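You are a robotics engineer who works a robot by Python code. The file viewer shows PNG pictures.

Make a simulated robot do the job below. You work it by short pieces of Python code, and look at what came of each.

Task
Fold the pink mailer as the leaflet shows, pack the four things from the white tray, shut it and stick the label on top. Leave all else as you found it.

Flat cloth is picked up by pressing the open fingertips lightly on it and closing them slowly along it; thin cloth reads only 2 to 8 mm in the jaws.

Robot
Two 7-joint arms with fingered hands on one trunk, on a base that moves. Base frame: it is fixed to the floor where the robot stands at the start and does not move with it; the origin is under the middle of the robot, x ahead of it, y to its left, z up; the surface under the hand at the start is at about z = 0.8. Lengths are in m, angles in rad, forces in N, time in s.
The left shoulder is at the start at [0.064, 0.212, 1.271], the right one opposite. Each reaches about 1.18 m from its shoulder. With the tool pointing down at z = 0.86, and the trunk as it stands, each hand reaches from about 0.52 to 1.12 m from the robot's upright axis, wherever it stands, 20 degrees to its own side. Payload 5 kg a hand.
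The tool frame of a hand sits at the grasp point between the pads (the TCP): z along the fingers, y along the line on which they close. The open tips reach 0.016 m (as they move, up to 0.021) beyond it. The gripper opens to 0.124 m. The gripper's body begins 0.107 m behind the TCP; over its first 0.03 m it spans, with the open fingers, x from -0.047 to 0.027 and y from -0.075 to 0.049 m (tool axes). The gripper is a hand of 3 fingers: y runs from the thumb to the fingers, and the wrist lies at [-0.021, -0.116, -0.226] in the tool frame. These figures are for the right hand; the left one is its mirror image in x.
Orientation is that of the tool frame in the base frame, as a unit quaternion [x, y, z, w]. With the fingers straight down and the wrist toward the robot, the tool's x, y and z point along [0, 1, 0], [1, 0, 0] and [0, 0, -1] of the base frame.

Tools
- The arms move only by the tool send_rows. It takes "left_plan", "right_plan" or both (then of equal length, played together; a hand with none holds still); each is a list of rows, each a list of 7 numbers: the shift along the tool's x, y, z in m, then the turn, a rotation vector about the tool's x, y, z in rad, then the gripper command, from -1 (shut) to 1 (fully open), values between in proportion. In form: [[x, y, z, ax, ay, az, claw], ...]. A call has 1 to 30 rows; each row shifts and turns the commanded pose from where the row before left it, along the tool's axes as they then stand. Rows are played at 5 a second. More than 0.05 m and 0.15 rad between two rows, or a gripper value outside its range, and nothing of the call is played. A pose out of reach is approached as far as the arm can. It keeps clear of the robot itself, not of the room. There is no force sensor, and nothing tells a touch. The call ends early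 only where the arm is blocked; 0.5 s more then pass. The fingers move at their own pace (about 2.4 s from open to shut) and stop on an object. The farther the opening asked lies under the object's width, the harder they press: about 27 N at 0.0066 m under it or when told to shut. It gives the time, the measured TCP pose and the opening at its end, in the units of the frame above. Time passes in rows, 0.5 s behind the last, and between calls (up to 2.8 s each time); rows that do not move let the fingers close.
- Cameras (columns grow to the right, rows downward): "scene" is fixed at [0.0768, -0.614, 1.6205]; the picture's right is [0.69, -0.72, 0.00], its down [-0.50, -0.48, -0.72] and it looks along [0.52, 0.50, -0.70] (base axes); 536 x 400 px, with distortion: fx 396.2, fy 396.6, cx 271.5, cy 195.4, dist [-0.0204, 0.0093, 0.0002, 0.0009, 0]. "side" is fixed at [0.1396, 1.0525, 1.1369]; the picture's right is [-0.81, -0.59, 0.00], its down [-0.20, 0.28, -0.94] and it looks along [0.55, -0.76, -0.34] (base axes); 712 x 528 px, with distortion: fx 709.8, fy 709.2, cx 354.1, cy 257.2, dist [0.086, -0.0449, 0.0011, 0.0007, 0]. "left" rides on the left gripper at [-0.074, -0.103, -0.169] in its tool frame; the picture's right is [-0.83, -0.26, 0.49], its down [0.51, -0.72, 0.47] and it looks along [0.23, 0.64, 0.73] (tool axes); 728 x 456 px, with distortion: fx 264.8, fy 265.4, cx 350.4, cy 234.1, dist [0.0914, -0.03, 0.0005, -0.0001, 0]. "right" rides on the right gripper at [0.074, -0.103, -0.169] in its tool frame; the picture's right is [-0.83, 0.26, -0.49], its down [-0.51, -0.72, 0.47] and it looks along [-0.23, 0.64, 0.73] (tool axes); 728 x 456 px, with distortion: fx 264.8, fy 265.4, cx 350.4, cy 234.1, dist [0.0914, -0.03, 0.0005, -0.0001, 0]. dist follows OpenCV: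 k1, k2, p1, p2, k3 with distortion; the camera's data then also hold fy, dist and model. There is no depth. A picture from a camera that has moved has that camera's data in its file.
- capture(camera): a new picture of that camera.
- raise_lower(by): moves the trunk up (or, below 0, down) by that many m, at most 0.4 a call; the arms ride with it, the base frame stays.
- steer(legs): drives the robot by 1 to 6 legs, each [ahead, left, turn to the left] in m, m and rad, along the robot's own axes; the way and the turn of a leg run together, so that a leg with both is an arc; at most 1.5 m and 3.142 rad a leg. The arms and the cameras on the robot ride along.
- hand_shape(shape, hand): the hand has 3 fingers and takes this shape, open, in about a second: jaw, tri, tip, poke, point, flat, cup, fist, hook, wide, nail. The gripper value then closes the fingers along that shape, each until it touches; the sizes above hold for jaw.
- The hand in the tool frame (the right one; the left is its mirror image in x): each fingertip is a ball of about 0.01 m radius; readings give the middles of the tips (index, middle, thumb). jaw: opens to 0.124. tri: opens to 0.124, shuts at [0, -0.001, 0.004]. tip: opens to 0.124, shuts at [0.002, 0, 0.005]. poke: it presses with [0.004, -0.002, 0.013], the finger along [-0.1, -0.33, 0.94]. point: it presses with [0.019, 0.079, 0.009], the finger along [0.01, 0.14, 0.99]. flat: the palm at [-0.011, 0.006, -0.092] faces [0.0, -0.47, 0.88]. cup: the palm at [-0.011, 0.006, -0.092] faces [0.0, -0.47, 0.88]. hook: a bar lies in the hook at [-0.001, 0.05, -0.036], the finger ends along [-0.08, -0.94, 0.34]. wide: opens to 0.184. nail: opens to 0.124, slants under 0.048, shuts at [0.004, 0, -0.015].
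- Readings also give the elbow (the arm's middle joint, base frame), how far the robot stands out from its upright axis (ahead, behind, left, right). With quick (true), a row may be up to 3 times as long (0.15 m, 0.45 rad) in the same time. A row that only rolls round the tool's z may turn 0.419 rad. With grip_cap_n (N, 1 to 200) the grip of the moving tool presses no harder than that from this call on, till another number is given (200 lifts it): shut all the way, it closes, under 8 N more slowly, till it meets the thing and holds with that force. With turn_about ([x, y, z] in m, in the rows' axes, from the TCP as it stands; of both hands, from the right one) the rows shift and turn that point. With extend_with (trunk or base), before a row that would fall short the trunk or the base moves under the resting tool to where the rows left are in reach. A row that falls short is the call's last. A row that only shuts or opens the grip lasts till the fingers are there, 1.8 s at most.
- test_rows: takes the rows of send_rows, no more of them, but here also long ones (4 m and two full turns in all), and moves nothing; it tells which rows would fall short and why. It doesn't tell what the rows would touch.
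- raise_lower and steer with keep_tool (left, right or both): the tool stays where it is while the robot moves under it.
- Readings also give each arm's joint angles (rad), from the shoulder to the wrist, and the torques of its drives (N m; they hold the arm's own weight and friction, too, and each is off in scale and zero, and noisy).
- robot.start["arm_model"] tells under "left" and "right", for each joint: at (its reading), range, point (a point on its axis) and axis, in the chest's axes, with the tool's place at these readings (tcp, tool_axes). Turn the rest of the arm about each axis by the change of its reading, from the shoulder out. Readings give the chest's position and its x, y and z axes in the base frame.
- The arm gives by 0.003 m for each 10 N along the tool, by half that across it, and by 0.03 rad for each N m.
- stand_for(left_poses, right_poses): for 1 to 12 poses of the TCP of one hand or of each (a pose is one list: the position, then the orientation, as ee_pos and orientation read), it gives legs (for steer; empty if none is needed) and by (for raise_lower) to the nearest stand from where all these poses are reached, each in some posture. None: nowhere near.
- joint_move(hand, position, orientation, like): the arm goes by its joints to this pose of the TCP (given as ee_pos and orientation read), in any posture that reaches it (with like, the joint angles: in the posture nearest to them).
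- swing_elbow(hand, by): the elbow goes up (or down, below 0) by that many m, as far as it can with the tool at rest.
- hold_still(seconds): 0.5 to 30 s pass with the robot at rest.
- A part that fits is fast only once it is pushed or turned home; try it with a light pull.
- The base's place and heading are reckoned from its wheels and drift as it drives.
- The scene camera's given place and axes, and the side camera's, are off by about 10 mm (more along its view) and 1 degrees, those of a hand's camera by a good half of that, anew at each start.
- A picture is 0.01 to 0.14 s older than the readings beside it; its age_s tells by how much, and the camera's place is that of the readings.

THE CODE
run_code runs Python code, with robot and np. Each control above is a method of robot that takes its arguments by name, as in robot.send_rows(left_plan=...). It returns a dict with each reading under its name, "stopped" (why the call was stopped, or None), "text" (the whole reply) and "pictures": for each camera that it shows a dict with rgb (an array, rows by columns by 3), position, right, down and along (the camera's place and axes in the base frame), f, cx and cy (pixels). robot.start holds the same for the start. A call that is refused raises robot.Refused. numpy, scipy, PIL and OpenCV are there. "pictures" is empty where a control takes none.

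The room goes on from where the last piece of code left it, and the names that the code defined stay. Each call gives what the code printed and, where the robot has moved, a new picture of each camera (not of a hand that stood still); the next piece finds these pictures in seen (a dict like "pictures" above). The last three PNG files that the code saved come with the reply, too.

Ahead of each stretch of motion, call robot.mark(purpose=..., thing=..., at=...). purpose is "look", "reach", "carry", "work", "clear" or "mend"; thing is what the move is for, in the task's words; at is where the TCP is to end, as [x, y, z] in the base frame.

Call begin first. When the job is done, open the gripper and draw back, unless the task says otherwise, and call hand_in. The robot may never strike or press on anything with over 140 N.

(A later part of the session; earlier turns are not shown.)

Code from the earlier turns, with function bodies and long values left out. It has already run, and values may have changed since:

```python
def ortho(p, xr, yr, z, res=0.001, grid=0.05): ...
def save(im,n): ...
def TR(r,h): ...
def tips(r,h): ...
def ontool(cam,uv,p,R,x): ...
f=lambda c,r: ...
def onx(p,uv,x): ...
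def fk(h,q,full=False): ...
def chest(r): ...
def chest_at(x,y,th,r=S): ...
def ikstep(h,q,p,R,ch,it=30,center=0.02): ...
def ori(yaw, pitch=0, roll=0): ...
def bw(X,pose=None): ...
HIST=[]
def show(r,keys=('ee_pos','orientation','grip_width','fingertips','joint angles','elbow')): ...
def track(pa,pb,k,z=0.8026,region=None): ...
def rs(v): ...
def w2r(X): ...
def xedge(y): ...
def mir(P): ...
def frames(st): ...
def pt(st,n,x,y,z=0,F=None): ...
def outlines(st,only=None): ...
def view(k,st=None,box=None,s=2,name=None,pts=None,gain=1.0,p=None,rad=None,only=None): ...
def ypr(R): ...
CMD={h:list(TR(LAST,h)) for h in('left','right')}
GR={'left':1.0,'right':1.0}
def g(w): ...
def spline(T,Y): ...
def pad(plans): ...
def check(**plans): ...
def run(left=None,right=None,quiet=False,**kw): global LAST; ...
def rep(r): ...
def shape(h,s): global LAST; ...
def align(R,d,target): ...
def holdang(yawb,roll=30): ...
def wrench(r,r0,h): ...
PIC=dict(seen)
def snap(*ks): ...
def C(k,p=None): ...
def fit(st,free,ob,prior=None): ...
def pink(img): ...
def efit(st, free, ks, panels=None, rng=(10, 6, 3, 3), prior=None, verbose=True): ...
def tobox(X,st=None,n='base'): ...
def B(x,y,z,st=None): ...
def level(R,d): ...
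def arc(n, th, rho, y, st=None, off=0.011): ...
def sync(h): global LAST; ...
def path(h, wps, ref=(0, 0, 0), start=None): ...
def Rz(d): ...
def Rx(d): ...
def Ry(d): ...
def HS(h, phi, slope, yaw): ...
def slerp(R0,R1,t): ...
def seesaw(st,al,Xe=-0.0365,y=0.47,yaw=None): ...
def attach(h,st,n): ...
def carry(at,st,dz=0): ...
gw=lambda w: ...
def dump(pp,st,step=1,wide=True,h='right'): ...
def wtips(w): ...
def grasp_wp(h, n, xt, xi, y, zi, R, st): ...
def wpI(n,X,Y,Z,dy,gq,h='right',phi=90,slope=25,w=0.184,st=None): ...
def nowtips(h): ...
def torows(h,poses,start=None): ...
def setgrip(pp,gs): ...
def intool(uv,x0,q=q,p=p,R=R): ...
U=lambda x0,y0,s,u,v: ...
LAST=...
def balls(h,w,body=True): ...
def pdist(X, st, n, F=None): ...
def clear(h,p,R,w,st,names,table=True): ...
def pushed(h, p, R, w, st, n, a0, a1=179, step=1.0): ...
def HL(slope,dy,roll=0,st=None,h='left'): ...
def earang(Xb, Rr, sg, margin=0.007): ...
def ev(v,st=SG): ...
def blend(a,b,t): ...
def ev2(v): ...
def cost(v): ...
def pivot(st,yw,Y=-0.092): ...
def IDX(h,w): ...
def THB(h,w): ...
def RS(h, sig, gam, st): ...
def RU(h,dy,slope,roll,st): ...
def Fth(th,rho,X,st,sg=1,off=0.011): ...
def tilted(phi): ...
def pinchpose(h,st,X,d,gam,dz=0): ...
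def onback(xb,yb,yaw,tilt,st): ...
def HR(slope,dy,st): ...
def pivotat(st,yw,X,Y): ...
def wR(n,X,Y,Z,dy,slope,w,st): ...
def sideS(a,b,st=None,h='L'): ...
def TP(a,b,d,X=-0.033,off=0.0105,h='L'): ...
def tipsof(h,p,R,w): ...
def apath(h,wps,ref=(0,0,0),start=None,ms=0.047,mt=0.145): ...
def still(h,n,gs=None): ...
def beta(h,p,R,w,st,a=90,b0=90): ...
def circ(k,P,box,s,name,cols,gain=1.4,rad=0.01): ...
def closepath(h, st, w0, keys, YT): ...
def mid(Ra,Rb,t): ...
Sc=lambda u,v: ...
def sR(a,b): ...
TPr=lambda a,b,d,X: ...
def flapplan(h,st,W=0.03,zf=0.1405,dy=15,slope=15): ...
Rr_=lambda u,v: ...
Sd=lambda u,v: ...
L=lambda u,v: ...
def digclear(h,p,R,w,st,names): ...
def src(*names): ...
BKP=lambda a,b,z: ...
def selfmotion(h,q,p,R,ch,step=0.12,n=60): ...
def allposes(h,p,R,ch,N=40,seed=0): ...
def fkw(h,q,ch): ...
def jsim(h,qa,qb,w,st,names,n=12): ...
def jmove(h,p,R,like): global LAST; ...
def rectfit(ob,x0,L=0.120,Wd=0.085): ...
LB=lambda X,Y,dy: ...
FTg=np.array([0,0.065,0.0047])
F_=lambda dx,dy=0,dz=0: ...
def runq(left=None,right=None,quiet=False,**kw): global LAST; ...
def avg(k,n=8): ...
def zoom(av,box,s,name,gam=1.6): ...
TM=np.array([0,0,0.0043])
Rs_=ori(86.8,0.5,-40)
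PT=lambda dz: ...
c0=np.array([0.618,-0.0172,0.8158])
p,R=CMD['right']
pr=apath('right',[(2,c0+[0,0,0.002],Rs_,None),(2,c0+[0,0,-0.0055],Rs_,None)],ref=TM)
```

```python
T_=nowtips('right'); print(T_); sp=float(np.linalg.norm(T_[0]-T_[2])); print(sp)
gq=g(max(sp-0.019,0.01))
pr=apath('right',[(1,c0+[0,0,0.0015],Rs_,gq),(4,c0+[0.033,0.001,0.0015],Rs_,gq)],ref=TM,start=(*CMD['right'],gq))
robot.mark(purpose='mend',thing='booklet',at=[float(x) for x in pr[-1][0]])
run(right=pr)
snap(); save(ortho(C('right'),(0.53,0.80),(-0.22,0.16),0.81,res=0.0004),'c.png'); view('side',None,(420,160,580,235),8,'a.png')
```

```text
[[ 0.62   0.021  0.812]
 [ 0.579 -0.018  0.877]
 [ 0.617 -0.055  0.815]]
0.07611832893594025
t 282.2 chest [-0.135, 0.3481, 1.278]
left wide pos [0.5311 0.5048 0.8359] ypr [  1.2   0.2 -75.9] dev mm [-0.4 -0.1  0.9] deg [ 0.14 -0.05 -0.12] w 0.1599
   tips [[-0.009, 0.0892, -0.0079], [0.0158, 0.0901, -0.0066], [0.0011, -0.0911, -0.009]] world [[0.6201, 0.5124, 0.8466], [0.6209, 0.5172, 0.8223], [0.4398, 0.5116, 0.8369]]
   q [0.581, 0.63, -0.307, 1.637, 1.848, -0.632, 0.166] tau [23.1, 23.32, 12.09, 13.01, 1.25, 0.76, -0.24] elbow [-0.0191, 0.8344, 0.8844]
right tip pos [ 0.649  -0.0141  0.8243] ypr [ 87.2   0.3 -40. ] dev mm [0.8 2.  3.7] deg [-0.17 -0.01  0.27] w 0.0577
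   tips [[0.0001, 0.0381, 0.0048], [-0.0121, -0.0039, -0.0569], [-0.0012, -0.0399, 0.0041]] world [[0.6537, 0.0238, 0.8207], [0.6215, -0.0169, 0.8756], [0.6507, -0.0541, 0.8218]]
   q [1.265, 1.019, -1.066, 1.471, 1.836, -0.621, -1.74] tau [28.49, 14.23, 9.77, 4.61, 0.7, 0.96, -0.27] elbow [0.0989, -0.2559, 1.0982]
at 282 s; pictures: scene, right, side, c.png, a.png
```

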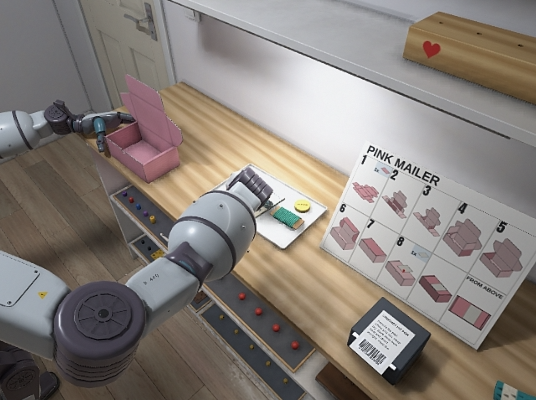

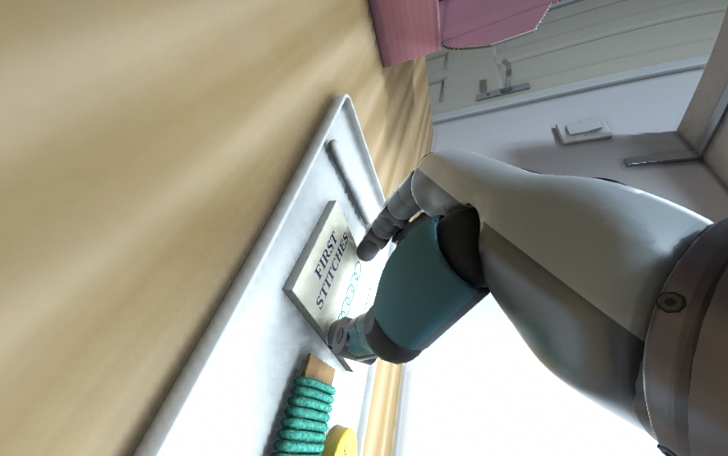

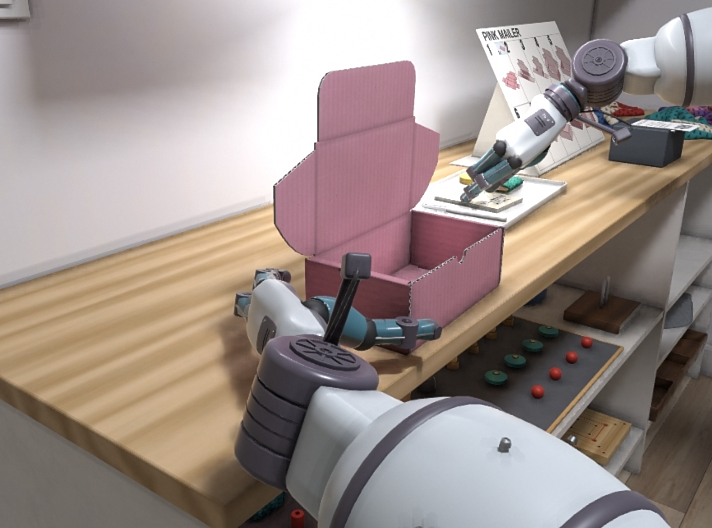

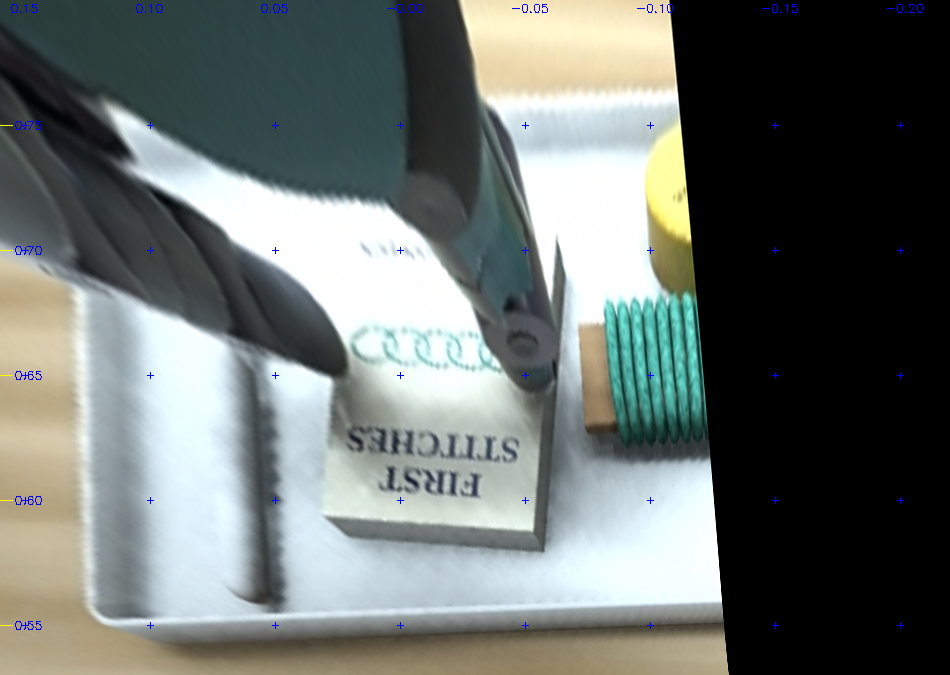

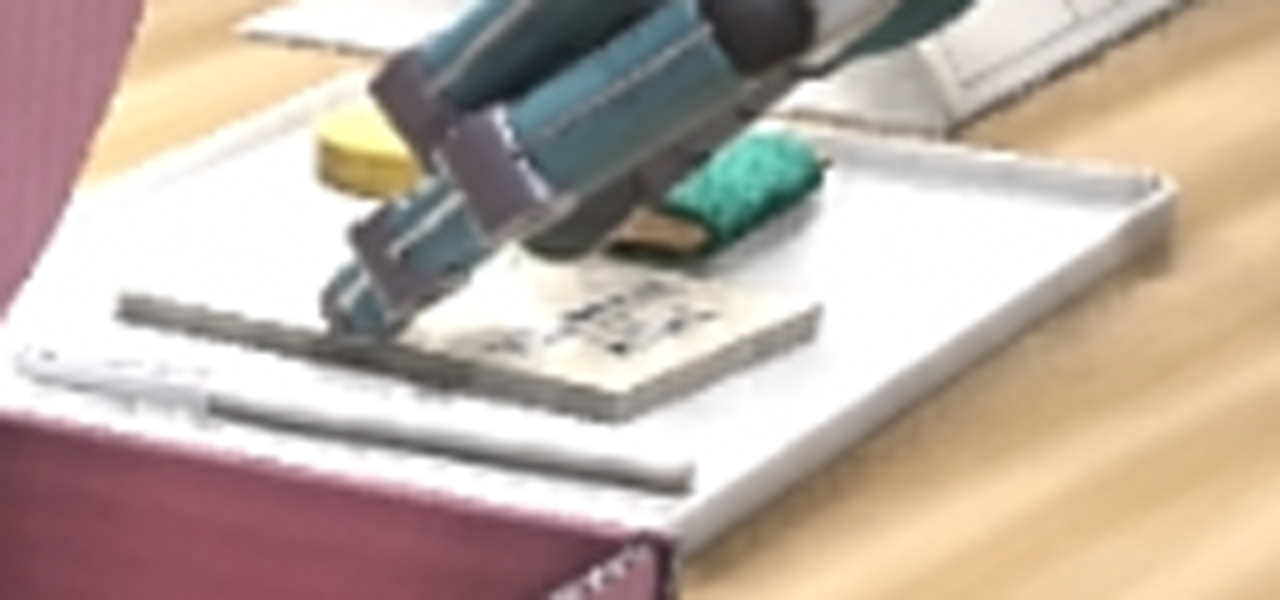

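```python
p,R=CMD['right']; m0=p+R@TM
pr=apath('right',[(2,m0+[0,0,0.018],ori(80,0.5,-37),g(0.09)),(9,(0.649,-0.014,0.846),ori(-3.4,0.8,0),g(0.124))],ref=TM)
robot.mark(purpose='mend',thing='booklet',at=[0.650,-0.014,0.817])
run(right=pr,quiet=True)
r=shape('right','wide')
p,R=CMD['right']
run(right=[(p,R,gw(0.128))]+apath('right',[(2,(0.649,-0.014,0.834),R,gw(0.128))],start=(p,R,gw(0.128))))
snap(); save(ortho(C('right'),(0.53,0.80),(-0.22,0.16),0.8102,res=0.0004),'a.png')
circ('right',list(tips(LAST,'right')),(260,170,460,430),5,'b.png',[(255,0,0),(0,255,0),(0,0,255)],gain=1.0)
```

```text
t 289.4 chest [-0.1339, 0.3477, 1.2784]
left wide pos [0.5314 0.5052 0.8344] ypr [  1.2   0.2 -75.9] dev mm [-0.1  0.3 -0.6] deg [ 0.14 -0.05 -0.12] w 0.1599
   tips [[-0.009, 0.0892, -0.0079], [0.0158, 0.0901, -0.0066], [0.0011, -0.0911, -0.009]] world [[0.6204, 0.5128, 0.8451], [0.6212, 0.5176, 0.8208], [0.4401, 0.512, 0.8354]]
   q [0.579, 0.628, -0.307, 1.632, 1.85, -0.634, 0.162] tau [25.06, 22.24, 11.56, 13.86, 1.3, 0.7, -0.2] elbow [-0.0205, 0.8285, 0.8875]
right wide pos [ 0.6485 -0.0138  0.8335] ypr [-3.2  0.5  0. ] dev mm [-0.5  0.2 -0.5] deg [0.03 0.31 0.16] w 0.1244
   tips [[0.0078, 0.0711, 0.0041], [-0.0161, 0.0743, 0.0043], [0.0, -0.0739, 0.0017]] world [[0.72, -0.01, 0.83], [0.7218, -0.0341, 0.8298], [0.5747, -0.0096, 0.8312]]
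   q [1.279, 0.916, -0.99, 1.578, 0.747, -1.025, 0.716] tau [34.59, 12.02, 13.88, 7.98, -0.56, 1.51, -0.38] elbow [0.1351, -0.2253, 1.0806]
at 289 s; pictures: scene, right, side, a.png, b.png
```

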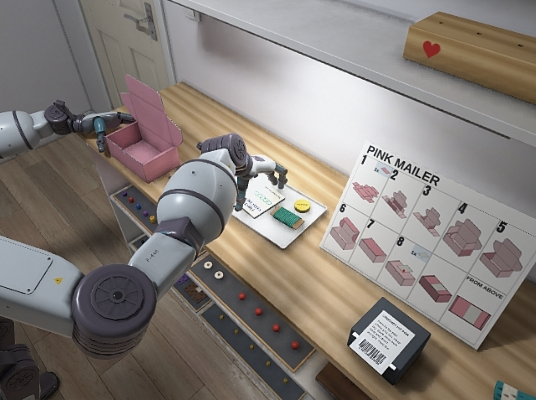

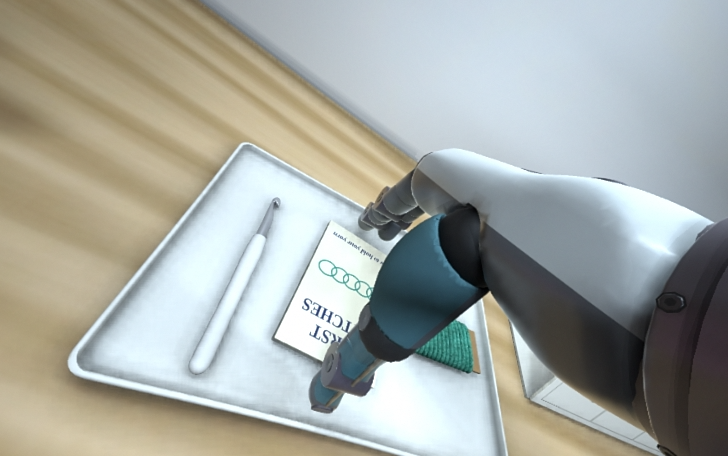

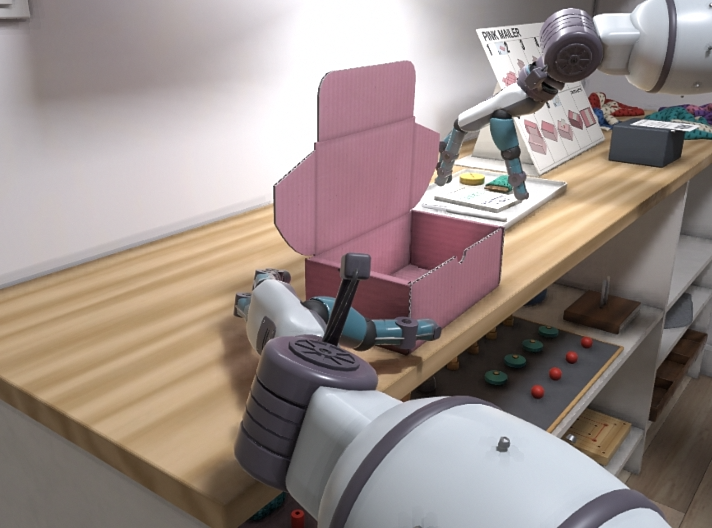

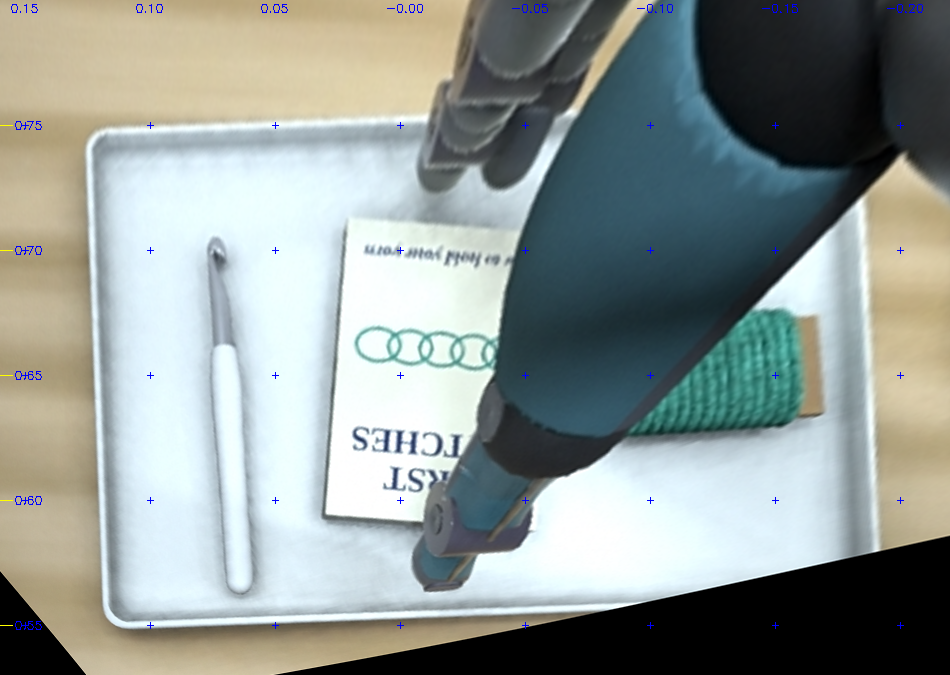

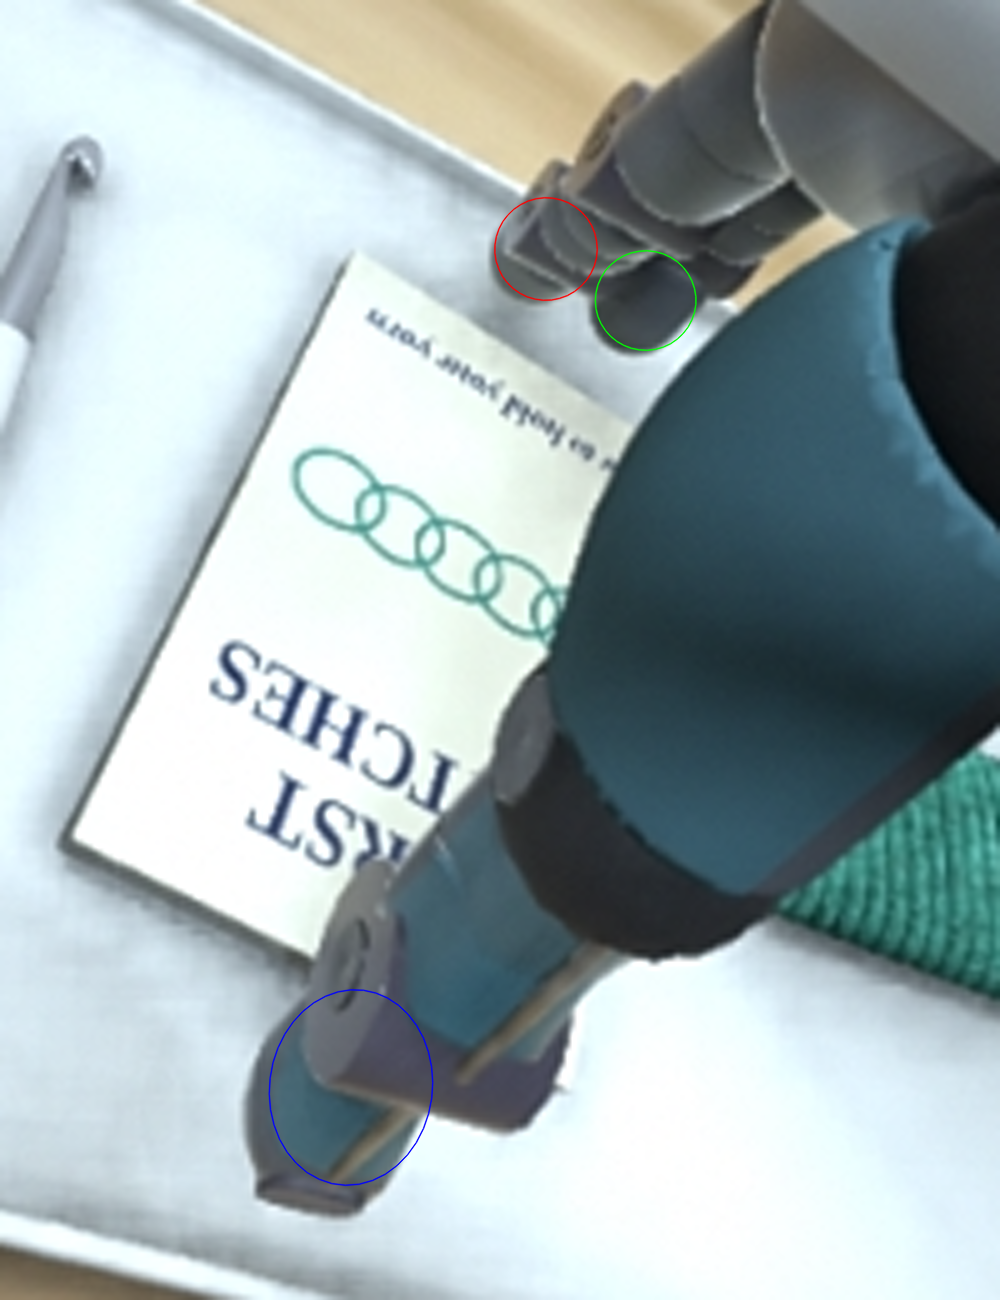

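```python
snap()
view('right',s=2,name='a.png',gain=1.2)
view('scene',s=2,name='b.png',gain=1.1)
view('side',s=2,name='c.png',gain=1.1)
for n in ['FTg','WJ','WO','FT2']: print(n,globals().get(n))
```

```text
FTg [0.     0.065  0.0047]
WJ [[ 0.009   0.0707  0.004 ]
 [-0.0154  0.0726  0.0047]
 [ 0.     -0.0723  0.002 ]]
WO [[ 0.0082  0.1016 -0.0194]
 [-0.0161  0.1019 -0.0189]
 [ 0.0002 -0.1027 -0.0194]]
FT2 [-0.          0.07365667  0.00336822]
at 289 s; pictures: a.png, b.png, c.png
```

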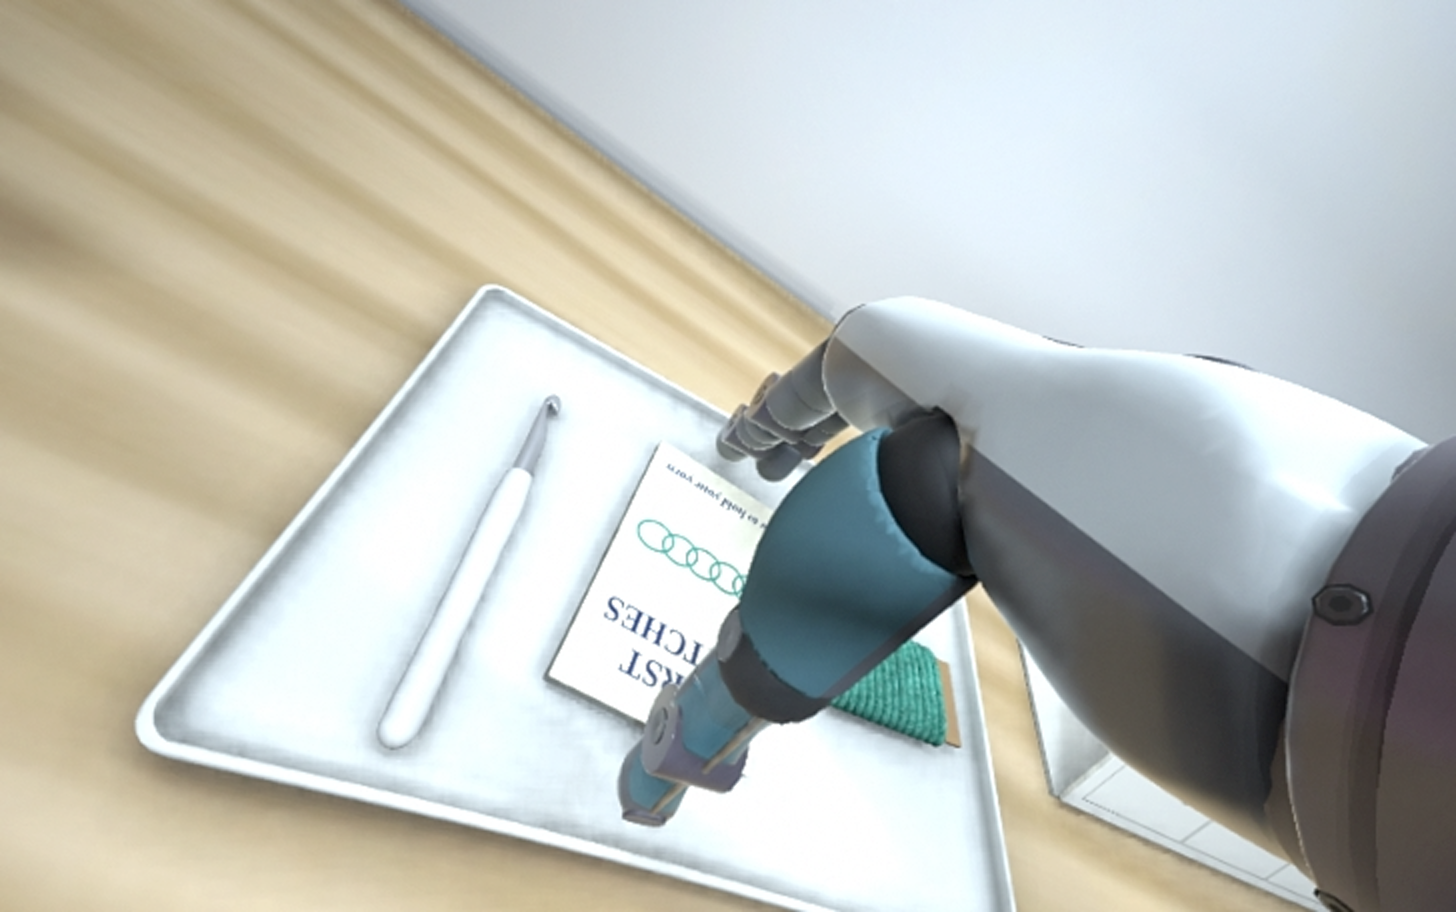

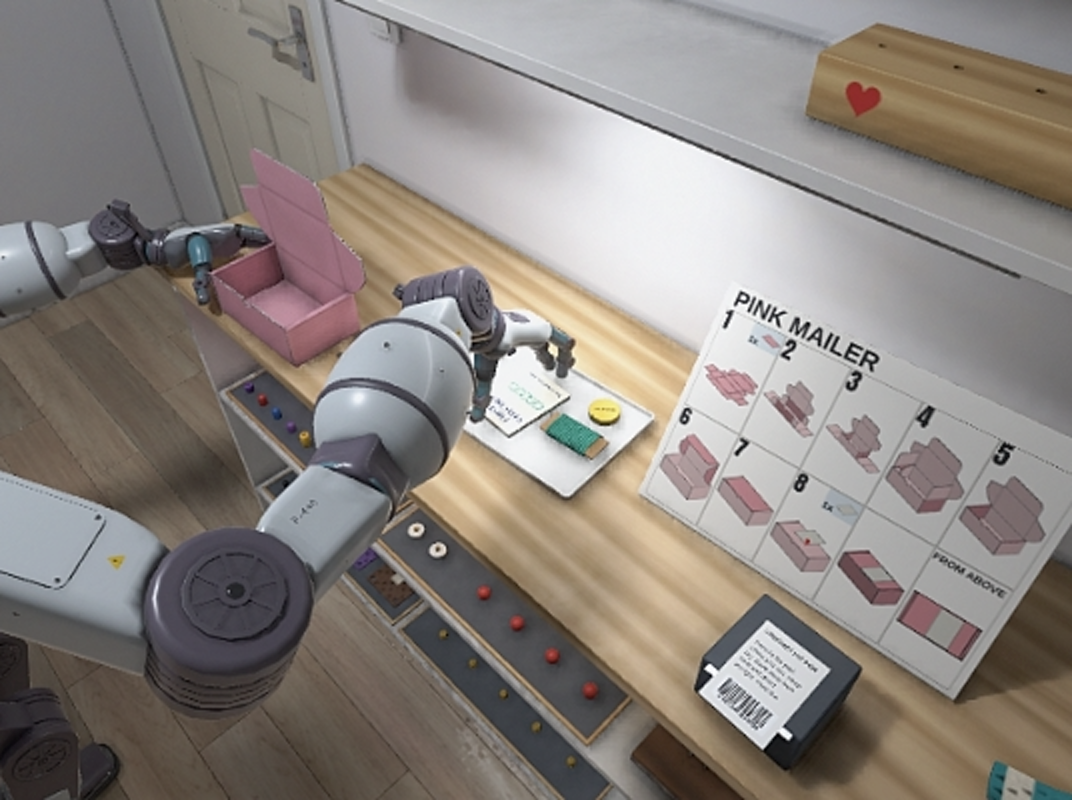

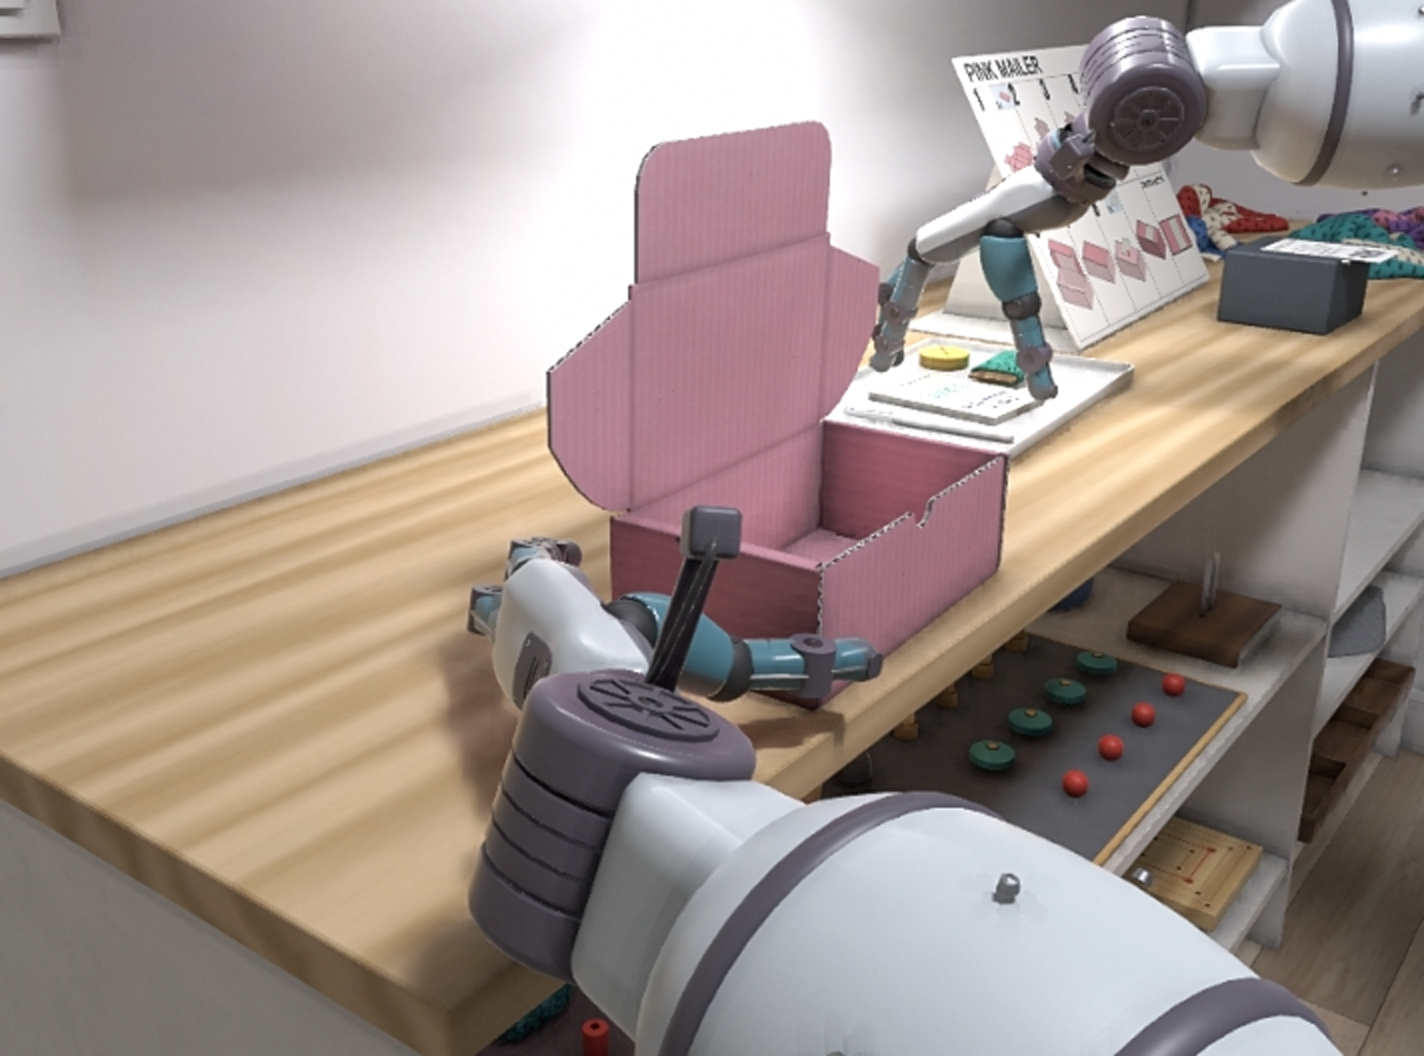

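```python
for i,r in list(enumerate(HIST))[-34:]:
    p,R=TR(r,'right'); print(i,r['time'],r['right_shape'],np.round(p,4),np.round(ypr(R),1),r['right_grip_width'],np.round(tips(r,'right'),4).tolist())
print(CMD['right'][0],ypr(CMD['right'][1]),GR)
```

```text
73 215.8 wide [0.5047 0.3147 0.8354] [88.3 -2.3 -0.1] 0.0091 [[0.4958, 0.324, 0.8309], [0.5205, 0.3252, 0.8329], [0.5029, 0.3007, 0.8331]]
74 217.4 wide [0.5054 0.3133 0.831 ] [87.9 -2.3 -0.2] 0.0373 [[0.498, 0.3402, 0.8247], [0.5223, 0.3397, 0.8258], [0.5041, 0.2845, 0.8298]]
75 220.1 wide [0.62   0.1184 0.9654] [51.7 21.  -0.1] 0.0843 [[0.6451, 0.1653, 0.9802], [0.6639, 0.1508, 0.9802], [0.5889, 0.0803, 0.943]]
76 223.6 wide [0.6801 0.0011 0.857 ] [-7.1 -4.1 -0. ] 0.1366 [[0.7561, 0.0006, 0.8505], [0.7535, -0.0243, 0.8495], [0.603, 0.0108, 0.8638]]
77 225.6 wide [0.6528 0.0015 0.8273] [-7.2 -2.4 -0.2] 0.1371 [[0.7289, 0.0008, 0.8231], [0.7303, -0.0246, 0.8224], [0.5755, 0.0113, 0.8318]]
78 227.3 wide [ 0.6904 -0.0029  0.8169] [-7.1  0.7 -0. ] 0.129 [[0.7642, -0.0029, 0.8149], [0.7622, -0.0282, 0.8148], [0.6157, 0.0064, 0.8145]]
79 228.5 wide [ 0.6882 -0.0024  0.8172] [-7.1  1.  -0.1] 0.1158 [[0.7572, -0.0022, 0.8129], [0.7542, -0.027, 0.8148], [0.6181, 0.0059, 0.813]]
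80 229.6 wide [ 0.6848 -0.0017  0.8465] [-7.1  0.6  0. ] 0.1142 [[0.7387, -0.0006, 0.8383], [0.7496, -0.0245, 0.8424], [0.625, 0.0055, 0.8405]]
81 231.3 wide [ 0.685  -0.0018  0.8465] [-7.1  0.5  0. ] 0.1237 [[0.7547, -0.0018, 0.8425], [0.7566, -0.0273, 0.8435], [0.6102, 0.0075, 0.845]]
82 236.3 wide [ 0.6868 -0.0082  0.8306] [-7.7  0.9 -0.2] 0.1268 [[0.7565, -0.009, 0.8271], [0.7605, -0.0344, 0.829], [0.6119, 0.0023, 0.8285]]
83 238.4 wide [ 0.6887 -0.0089  0.8196] [-7.7  2.  -0. ] 0.1286 [[0.7642, -0.0099, 0.8203], [0.7592, -0.0341, 0.8184], [0.6137, 0.001, 0.8168]]
84 239.5 wide [ 0.6871 -0.0153  0.8188] [-2.9  2.  -0. ] 0.1291 [[0.7629, -0.0102, 0.8197], [0.7595, -0.0345, 0.8177], [0.6115, -0.0117, 0.8159]]
85 241.5 wide [ 0.6835 -0.0162  0.8165] [-2.8  1.1 -0.3] 0.1285 [[0.7571, -0.0108, 0.8156], [0.7584, -0.0343, 0.8138], [0.6079, -0.0127, 0.8148]]
86 243.7 wide [ 0.6849 -0.0153  0.8184] [-2.8  1.1 -0.3] 0.115 [[0.7511, -0.0094, 0.8147], [0.7482, -0.0331, 0.8153], [0.6138, -0.0118, 0.8154]]
87 245.7 wide [ 0.6297 -0.0209  0.8257] [ 3.9 -0.8  0.2] 0.108 [[0.6886, -0.0084, 0.819], [0.6865, -0.0318, 0.8195], [0.5664, -0.0264, 0.823]]
88 249.0 wide [ 0.6115 -0.0136  0.8371] [86.9  0.6  0.1] 0.0974 [[0.6072, 0.0446, 0.833], [0.6295, 0.044, 0.8323], [0.6083, -0.0721, 0.8324]]
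89 250.9 wide [ 0.6108 -0.0149  0.8198] [86.8  0.5  0. ] 0.0812 [[0.6059, 0.0335, 0.8156], [0.6287, 0.0338, 0.8157], [0.6085, -0.0684, 0.8159]]
90 254.2 wide [0.6278 0.0991 0.8264] [2.1 0.6 0.2] 0.0063 [[0.6352, 0.1067, 0.8214], [0.6394, 0.0848, 0.8214], [0.61, 0.099, 0.8224]]
91 257.5 wide [ 0.6177 -0.0138  0.8471] [86.9  0.7 -0.2] 0.1172 [[0.6133, 0.0557, 0.8445], [0.6377, 0.0559, 0.8424], [0.6142, -0.0855, 0.8445]]
92 258.4 tip [ 0.618  -0.0136  0.8471] [86.7  0.7 -0.1] 0.1166 [[0.6215, 0.057, 0.8451], [0.6307, -0.0189, 0.9009], [0.6142, -0.0853, 0.8445]]
93 261.3 tip [ 0.6158 -0.0157  0.8193] [86.7  0.6 -0.1] 0.0967 [[0.6208, 0.0479, 0.8148], [0.6282, -0.0213, 0.875], [0.6132, -0.069, 0.8159]]
94 262.8 tip [ 0.6157 -0.0169  0.8205] [86.8  0.9 -0.1] 0.0942 [[0.6206, 0.0467, 0.8164], [0.6281, -0.0228, 0.8761], [0.6135, -0.0661, 0.817]]
95 266.3 tip [ 0.6145 -0.0123  0.8205] [86.8  0.9 -0.1] 0.0768 [[0.6174, 0.0344, 0.8169], [0.6259, -0.0181, 0.8831], [0.6108, -0.0651, 0.8156]]
96 267.2 tip [ 0.6189 -0.0107  0.8398] [86.8  0.8 -0.1] 0.0572 [[0.6201, 0.0235, 0.8349], [0.6306, -0.0175, 0.8978], [0.6164, -0.0525, 0.8354]]
97 271.8 tip [ 0.6159 -0.0162  0.8333] [ 86.5   0.5 -39.7] 0.0954 [[0.6221, 0.0417, 0.8297], [0.5891, -0.0194, 0.8858], [0.6147, -0.0752, 0.8298]]
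98 274.5 tip [ 0.6143 -0.0152  0.8162] [ 86.9   0.2 -40.1] 0.0768 [[0.6206, 0.0325, 0.8134], [0.5803, -0.0173, 0.8754], [0.6153, -0.0659, 0.8153]]
99 276.0 tip [ 0.6186 -0.0157  0.8358] [ 87.    0.5 -39.8] 0.0523 [[0.6231, 0.0189, 0.8326], [0.5882, -0.0183, 0.8912], [0.6188, -0.0529, 0.8331]]
100 277.4 tip [ 0.619  -0.0158  0.8358] [ 87.2   0.3 -39.9] 0.0975 [[0.6248, 0.0421, 0.8323], [0.5914, -0.0193, 0.8876], [0.6189, -0.0758, 0.8324]]
101 278.6 tip [ 0.6145 -0.0173  0.8164] [ 87.1   0.3 -40.1] 0.0977 [[0.6218, 0.0404, 0.8139], [0.5867, -0.0208, 0.8681], [0.6161, -0.077, 0.8146]]
102 280.7 tip [ 0.6157 -0.0174  0.8221] [ 86.7   0.7 -40.2] 0.0549 [[0.6206, 0.0205, 0.8187], [0.5805, -0.019, 0.8832], [0.618, -0.0551, 0.8215]]
103 282.2 tip [ 0.649  -0.0141  0.8243] [ 87.2   0.3 -40. ] 0.0577 [[0.6537, 0.0238, 0.8207], [0.6215, -0.0169, 0.8756], [0.6507, -0.0541, 0.8218]]
104 285.8 tip [ 0.6491 -0.0132  0.8498] [-3.5  0.6  0.1] 0.1123 [[0.7153, -0.0176, 0.8454], [0.6439, -0.0251, 0.9066], [0.5766, -0.0095, 0.8472]]
105 286.8 wide [ 0.6492 -0.0132  0.8499] [-3.2  0.6  0.2] 0.1825 [[0.7503, -0.0112, 0.8706], [0.7463, -0.035, 0.8673], [0.5475, -0.0094, 0.8667]]
106 289.4 wide [ 0.6485 -0.0138  0.8335] [-3.2  0.5  0. ] 0.1244 [[0.72, -0.01, 0.83], [0.7218, -0.0341, 0.8298], [0.5747, -0.0096, 0.8312]]
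[ 0.649 -0.014  0.834] [-3.40000000e+00  8.00000000e-01  1.27222187e-14] {'left': 0.7391304347826089, 'right': 0.3913043478260869}
at 289 s; pictures: none, as the robot has not moved
```

```python
h='right'
p1=np.array([0.6515,-0.014,0.8168]); R1=ori(-3.6,0.8,0)
a=apath(h,[(2,(0.6515,-0.014,0.824),R1,gw(0.132)),(2,p1,R1,gw(0.132))])
a=setgrip(a,[gw(0.132)])
p2=np.array([0.651,-0.014,0.8161])
b=[(p2,R1,gw(0.132))]+[(p2,R1,gw(0.108))]*4
F=p2+R1@FTg; print('F',F)
F1=np.array([F[0]-0.002,F[1],0.8136]); F2=np.array([F[0]-0.050,F[1]+0.006,0.8138])
c=apath(h,[(2,F1,ori(-3.6,-6.5,0),None),(4,F2,ori(1.5,-6.5,0),None)],ref=FTg,start=(p2,R1,gw(0.108)))
pp=a+b+c
for p,R,gg in pp: print(np.round(p,4),np.round(ypr(R),1),round((gg+1)*0.092,4),np.round(p+wtips(0.119)@R.T,4).tolist())
check(right=pp)
```

```text
F [ 0.71593091 -0.01808511  0.812308  ]
[ 0.6504 -0.014   0.8294] [-3.5  0.8  0. ] 0.132 [[0.7191, -0.0092, 0.8264], [0.7195, -0.0337, 0.8257], [0.5808, -0.0097, 0.8264]]
[ 0.6515 -0.014   0.824 ] [-3.6  0.8  0. ] 0.132 [[0.7202, -0.0093, 0.821], [0.7206, -0.0338, 0.8203], [0.5819, -0.0096, 0.821]]
[ 0.6515 -0.014   0.8196] [-3.6  0.8  0. ] 0.132 [[0.7202, -0.0093, 0.8166], [0.7206, -0.0338, 0.8159], [0.5819, -0.0096, 0.8166]]
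[ 0.6515 -0.014   0.8168] [-3.6  0.8  0. ] 0.132 [[0.7202, -0.0093, 0.8138], [0.7206, -0.0338, 0.8131], [0.5819, -0.0096, 0.8138]]
[ 0.651  -0.014   0.8161] [-3.6  0.8  0. ] 0.132 [[0.7197, -0.0093, 0.8131], [0.7201, -0.0338, 0.8124], [0.5814, -0.0096, 0.8131]]
[ 0.651  -0.014   0.8161] [-3.6  0.8  0. ] 0.108 [[0.7197, -0.0093, 0.8131], [0.7201, -0.0338, 0.8124], [0.5814, -0.0096, 0.8131]]
[ 0.651  -0.014   0.8161] [-3.6  0.8  0. ] 0.108 [[0.7197, -0.0093, 0.8131], [0.7201, -0.0338, 0.8124], [0.5814, -0.0096, 0.8131]]
[ 0.651  -0.014   0.8161] [-3.6  0.8  0. ] 0.108 [[0.7197, -0.0093, 0.8131], [0.7201, -0.0338, 0.8124], [0.5814, -0.0096, 0.8131]]
[ 0.651  -0.014   0.8161] [-3.6  0.8  0. ] 0.108 [[0.7197, -0.0093, 0.8131], [0.7201, -0.0338, 0.8124], [0.5814, -0.0096, 0.8131]]
[ 0.6507 -0.014   0.8214] [-3.6 -3.3  0. ] 0.108 [[0.719, -0.0093, 0.8135], [0.7193, -0.0338, 0.8127], [0.5811, -0.0096, 0.8235]]
[ 0.65   -0.0141  0.8256] [-3.6 -6.5  0. ] 0.108 [[0.7177, -0.0093, 0.8139], [0.718, -0.0338, 0.813], [0.5806, -0.0097, 0.8315]]
[ 0.6422 -0.014   0.8257] [-2.9 -6.5 -0. ] 0.108 [[0.7099, -0.0084, 0.814], [0.7104, -0.0329, 0.8131], [0.5727, -0.0105, 0.8316]]
[ 0.6269 -0.0139  0.8258] [-1.2 -6.5 -0. ] 0.108 [[0.6943, -0.0064, 0.8141], [0.6956, -0.0308, 0.8132], [0.5573, -0.0124, 0.8317]]
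[ 0.6111 -0.0138  0.8258] [ 0.5 -6.5 -0. ] 0.108 [[0.6783, -0.0042, 0.8141], [0.6803, -0.0286, 0.8132], [0.5415, -0.0144, 0.8317]]
[ 0.6019 -0.0138  0.8258] [ 1.5 -6.5  0. ] 0.108 [[0.669, -0.003, 0.8141], [0.6714, -0.0273, 0.8132], [0.5323, -0.0156, 0.8317]]
right rows 15 max step 0.016 turn 0.072 ik err 0.0000 margin 0.89 elbow [ 0.12 -0.24  1.09] q [ 1.29  0.97 -1.02  1.63  0.9  -1.08  0.61]
every row is in reach
right fingertips at the last pose, as now bent (base frame): [[0.671, -0.003, 0.814], [0.675, -0.027, 0.813], [0.528, -0.015, 0.832]]
at 289 s; pictures: scene, side
```

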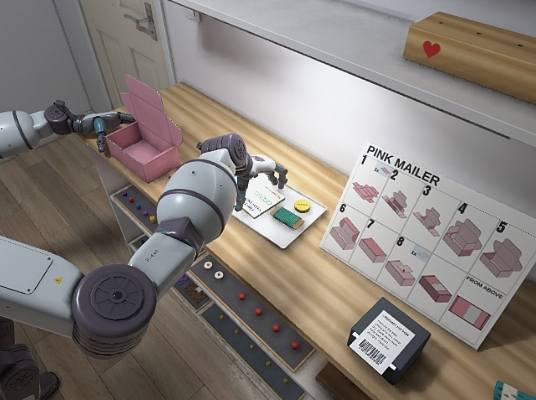

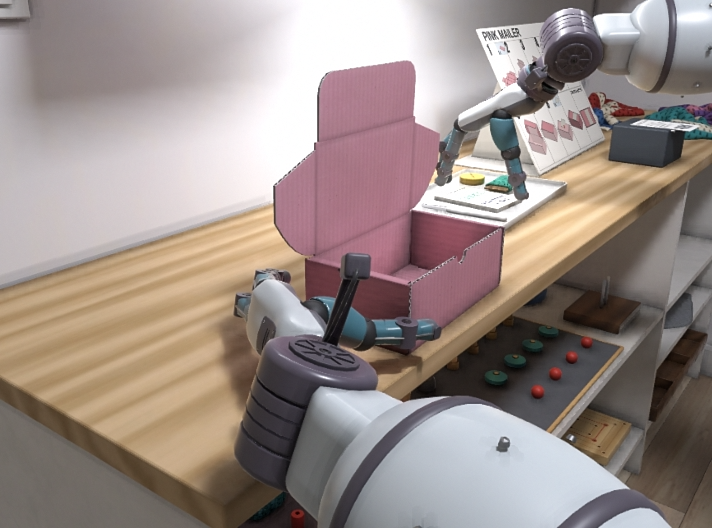

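```python
robot.mark(purpose='reach',thing='booklet',at=[float(v) for v in pp[-1][0]])
r=run(right=pp,grip_cap_n=12)
snap()
view('right',s=2,name='a.png',gain=1.2)
view('side',box=(380,100,600,260),s=6,name='b.png')
view('scene',box=(200,140,350,260),s=7,name='c.png')
```

```text
t 293.3 chest [-0.1344, 0.3478, 1.2783]
left wide pos [0.5311 0.5053 0.8347] ypr [  1.4  -0.  -75.9] dev mm [-0.4  0.4 -0.3] deg [ 0.07  0.01 -0.17] w 0.1599
   tips [[-0.009, 0.0892, -0.0079], [0.0158, 0.0901, -0.0066], [0.0011, -0.0911, -0.009]] world [[0.6202, 0.5128, 0.8453], [0.6209, 0.5176, 0.821], [0.4398, 0.5122, 0.8358]]
   q [0.579, 0.628, -0.307, 1.632, 1.85, -0.634, 0.162] tau [24.16, 23.56, 11.74, 13.98, 1.13, 0.79, -0.16] elbow [-0.0191, 0.835, 0.8867]
right wide pos [ 0.6022 -0.0102  0.8266] ypr [ 1.3 -6.1 -0.2] dev mm [0.3 3.6 0.8] deg [-0.16 -0.42 -0.19] w 0.1163
   tips [[0.009, 0.0661, 0.0045], [-0.0163, 0.0666, 0.0039], [-0.0002, -0.0681, 0.0044]] world [[0.6672, 0.0003, 0.8151], [0.6684, -0.025, 0.8157], [0.534, -0.0119, 0.8294]]
   q [1.278, 0.958, -1.005, 1.63, 0.876, -1.091, 0.616] tau [29.7, 12.63, 11.47, 6.97, 0.24, 0.59, -0.53] elbow [0.12, -0.2392, 1.0904]
at 293 s; pictures: scene, right, side, a.png, b.png, c.png
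```

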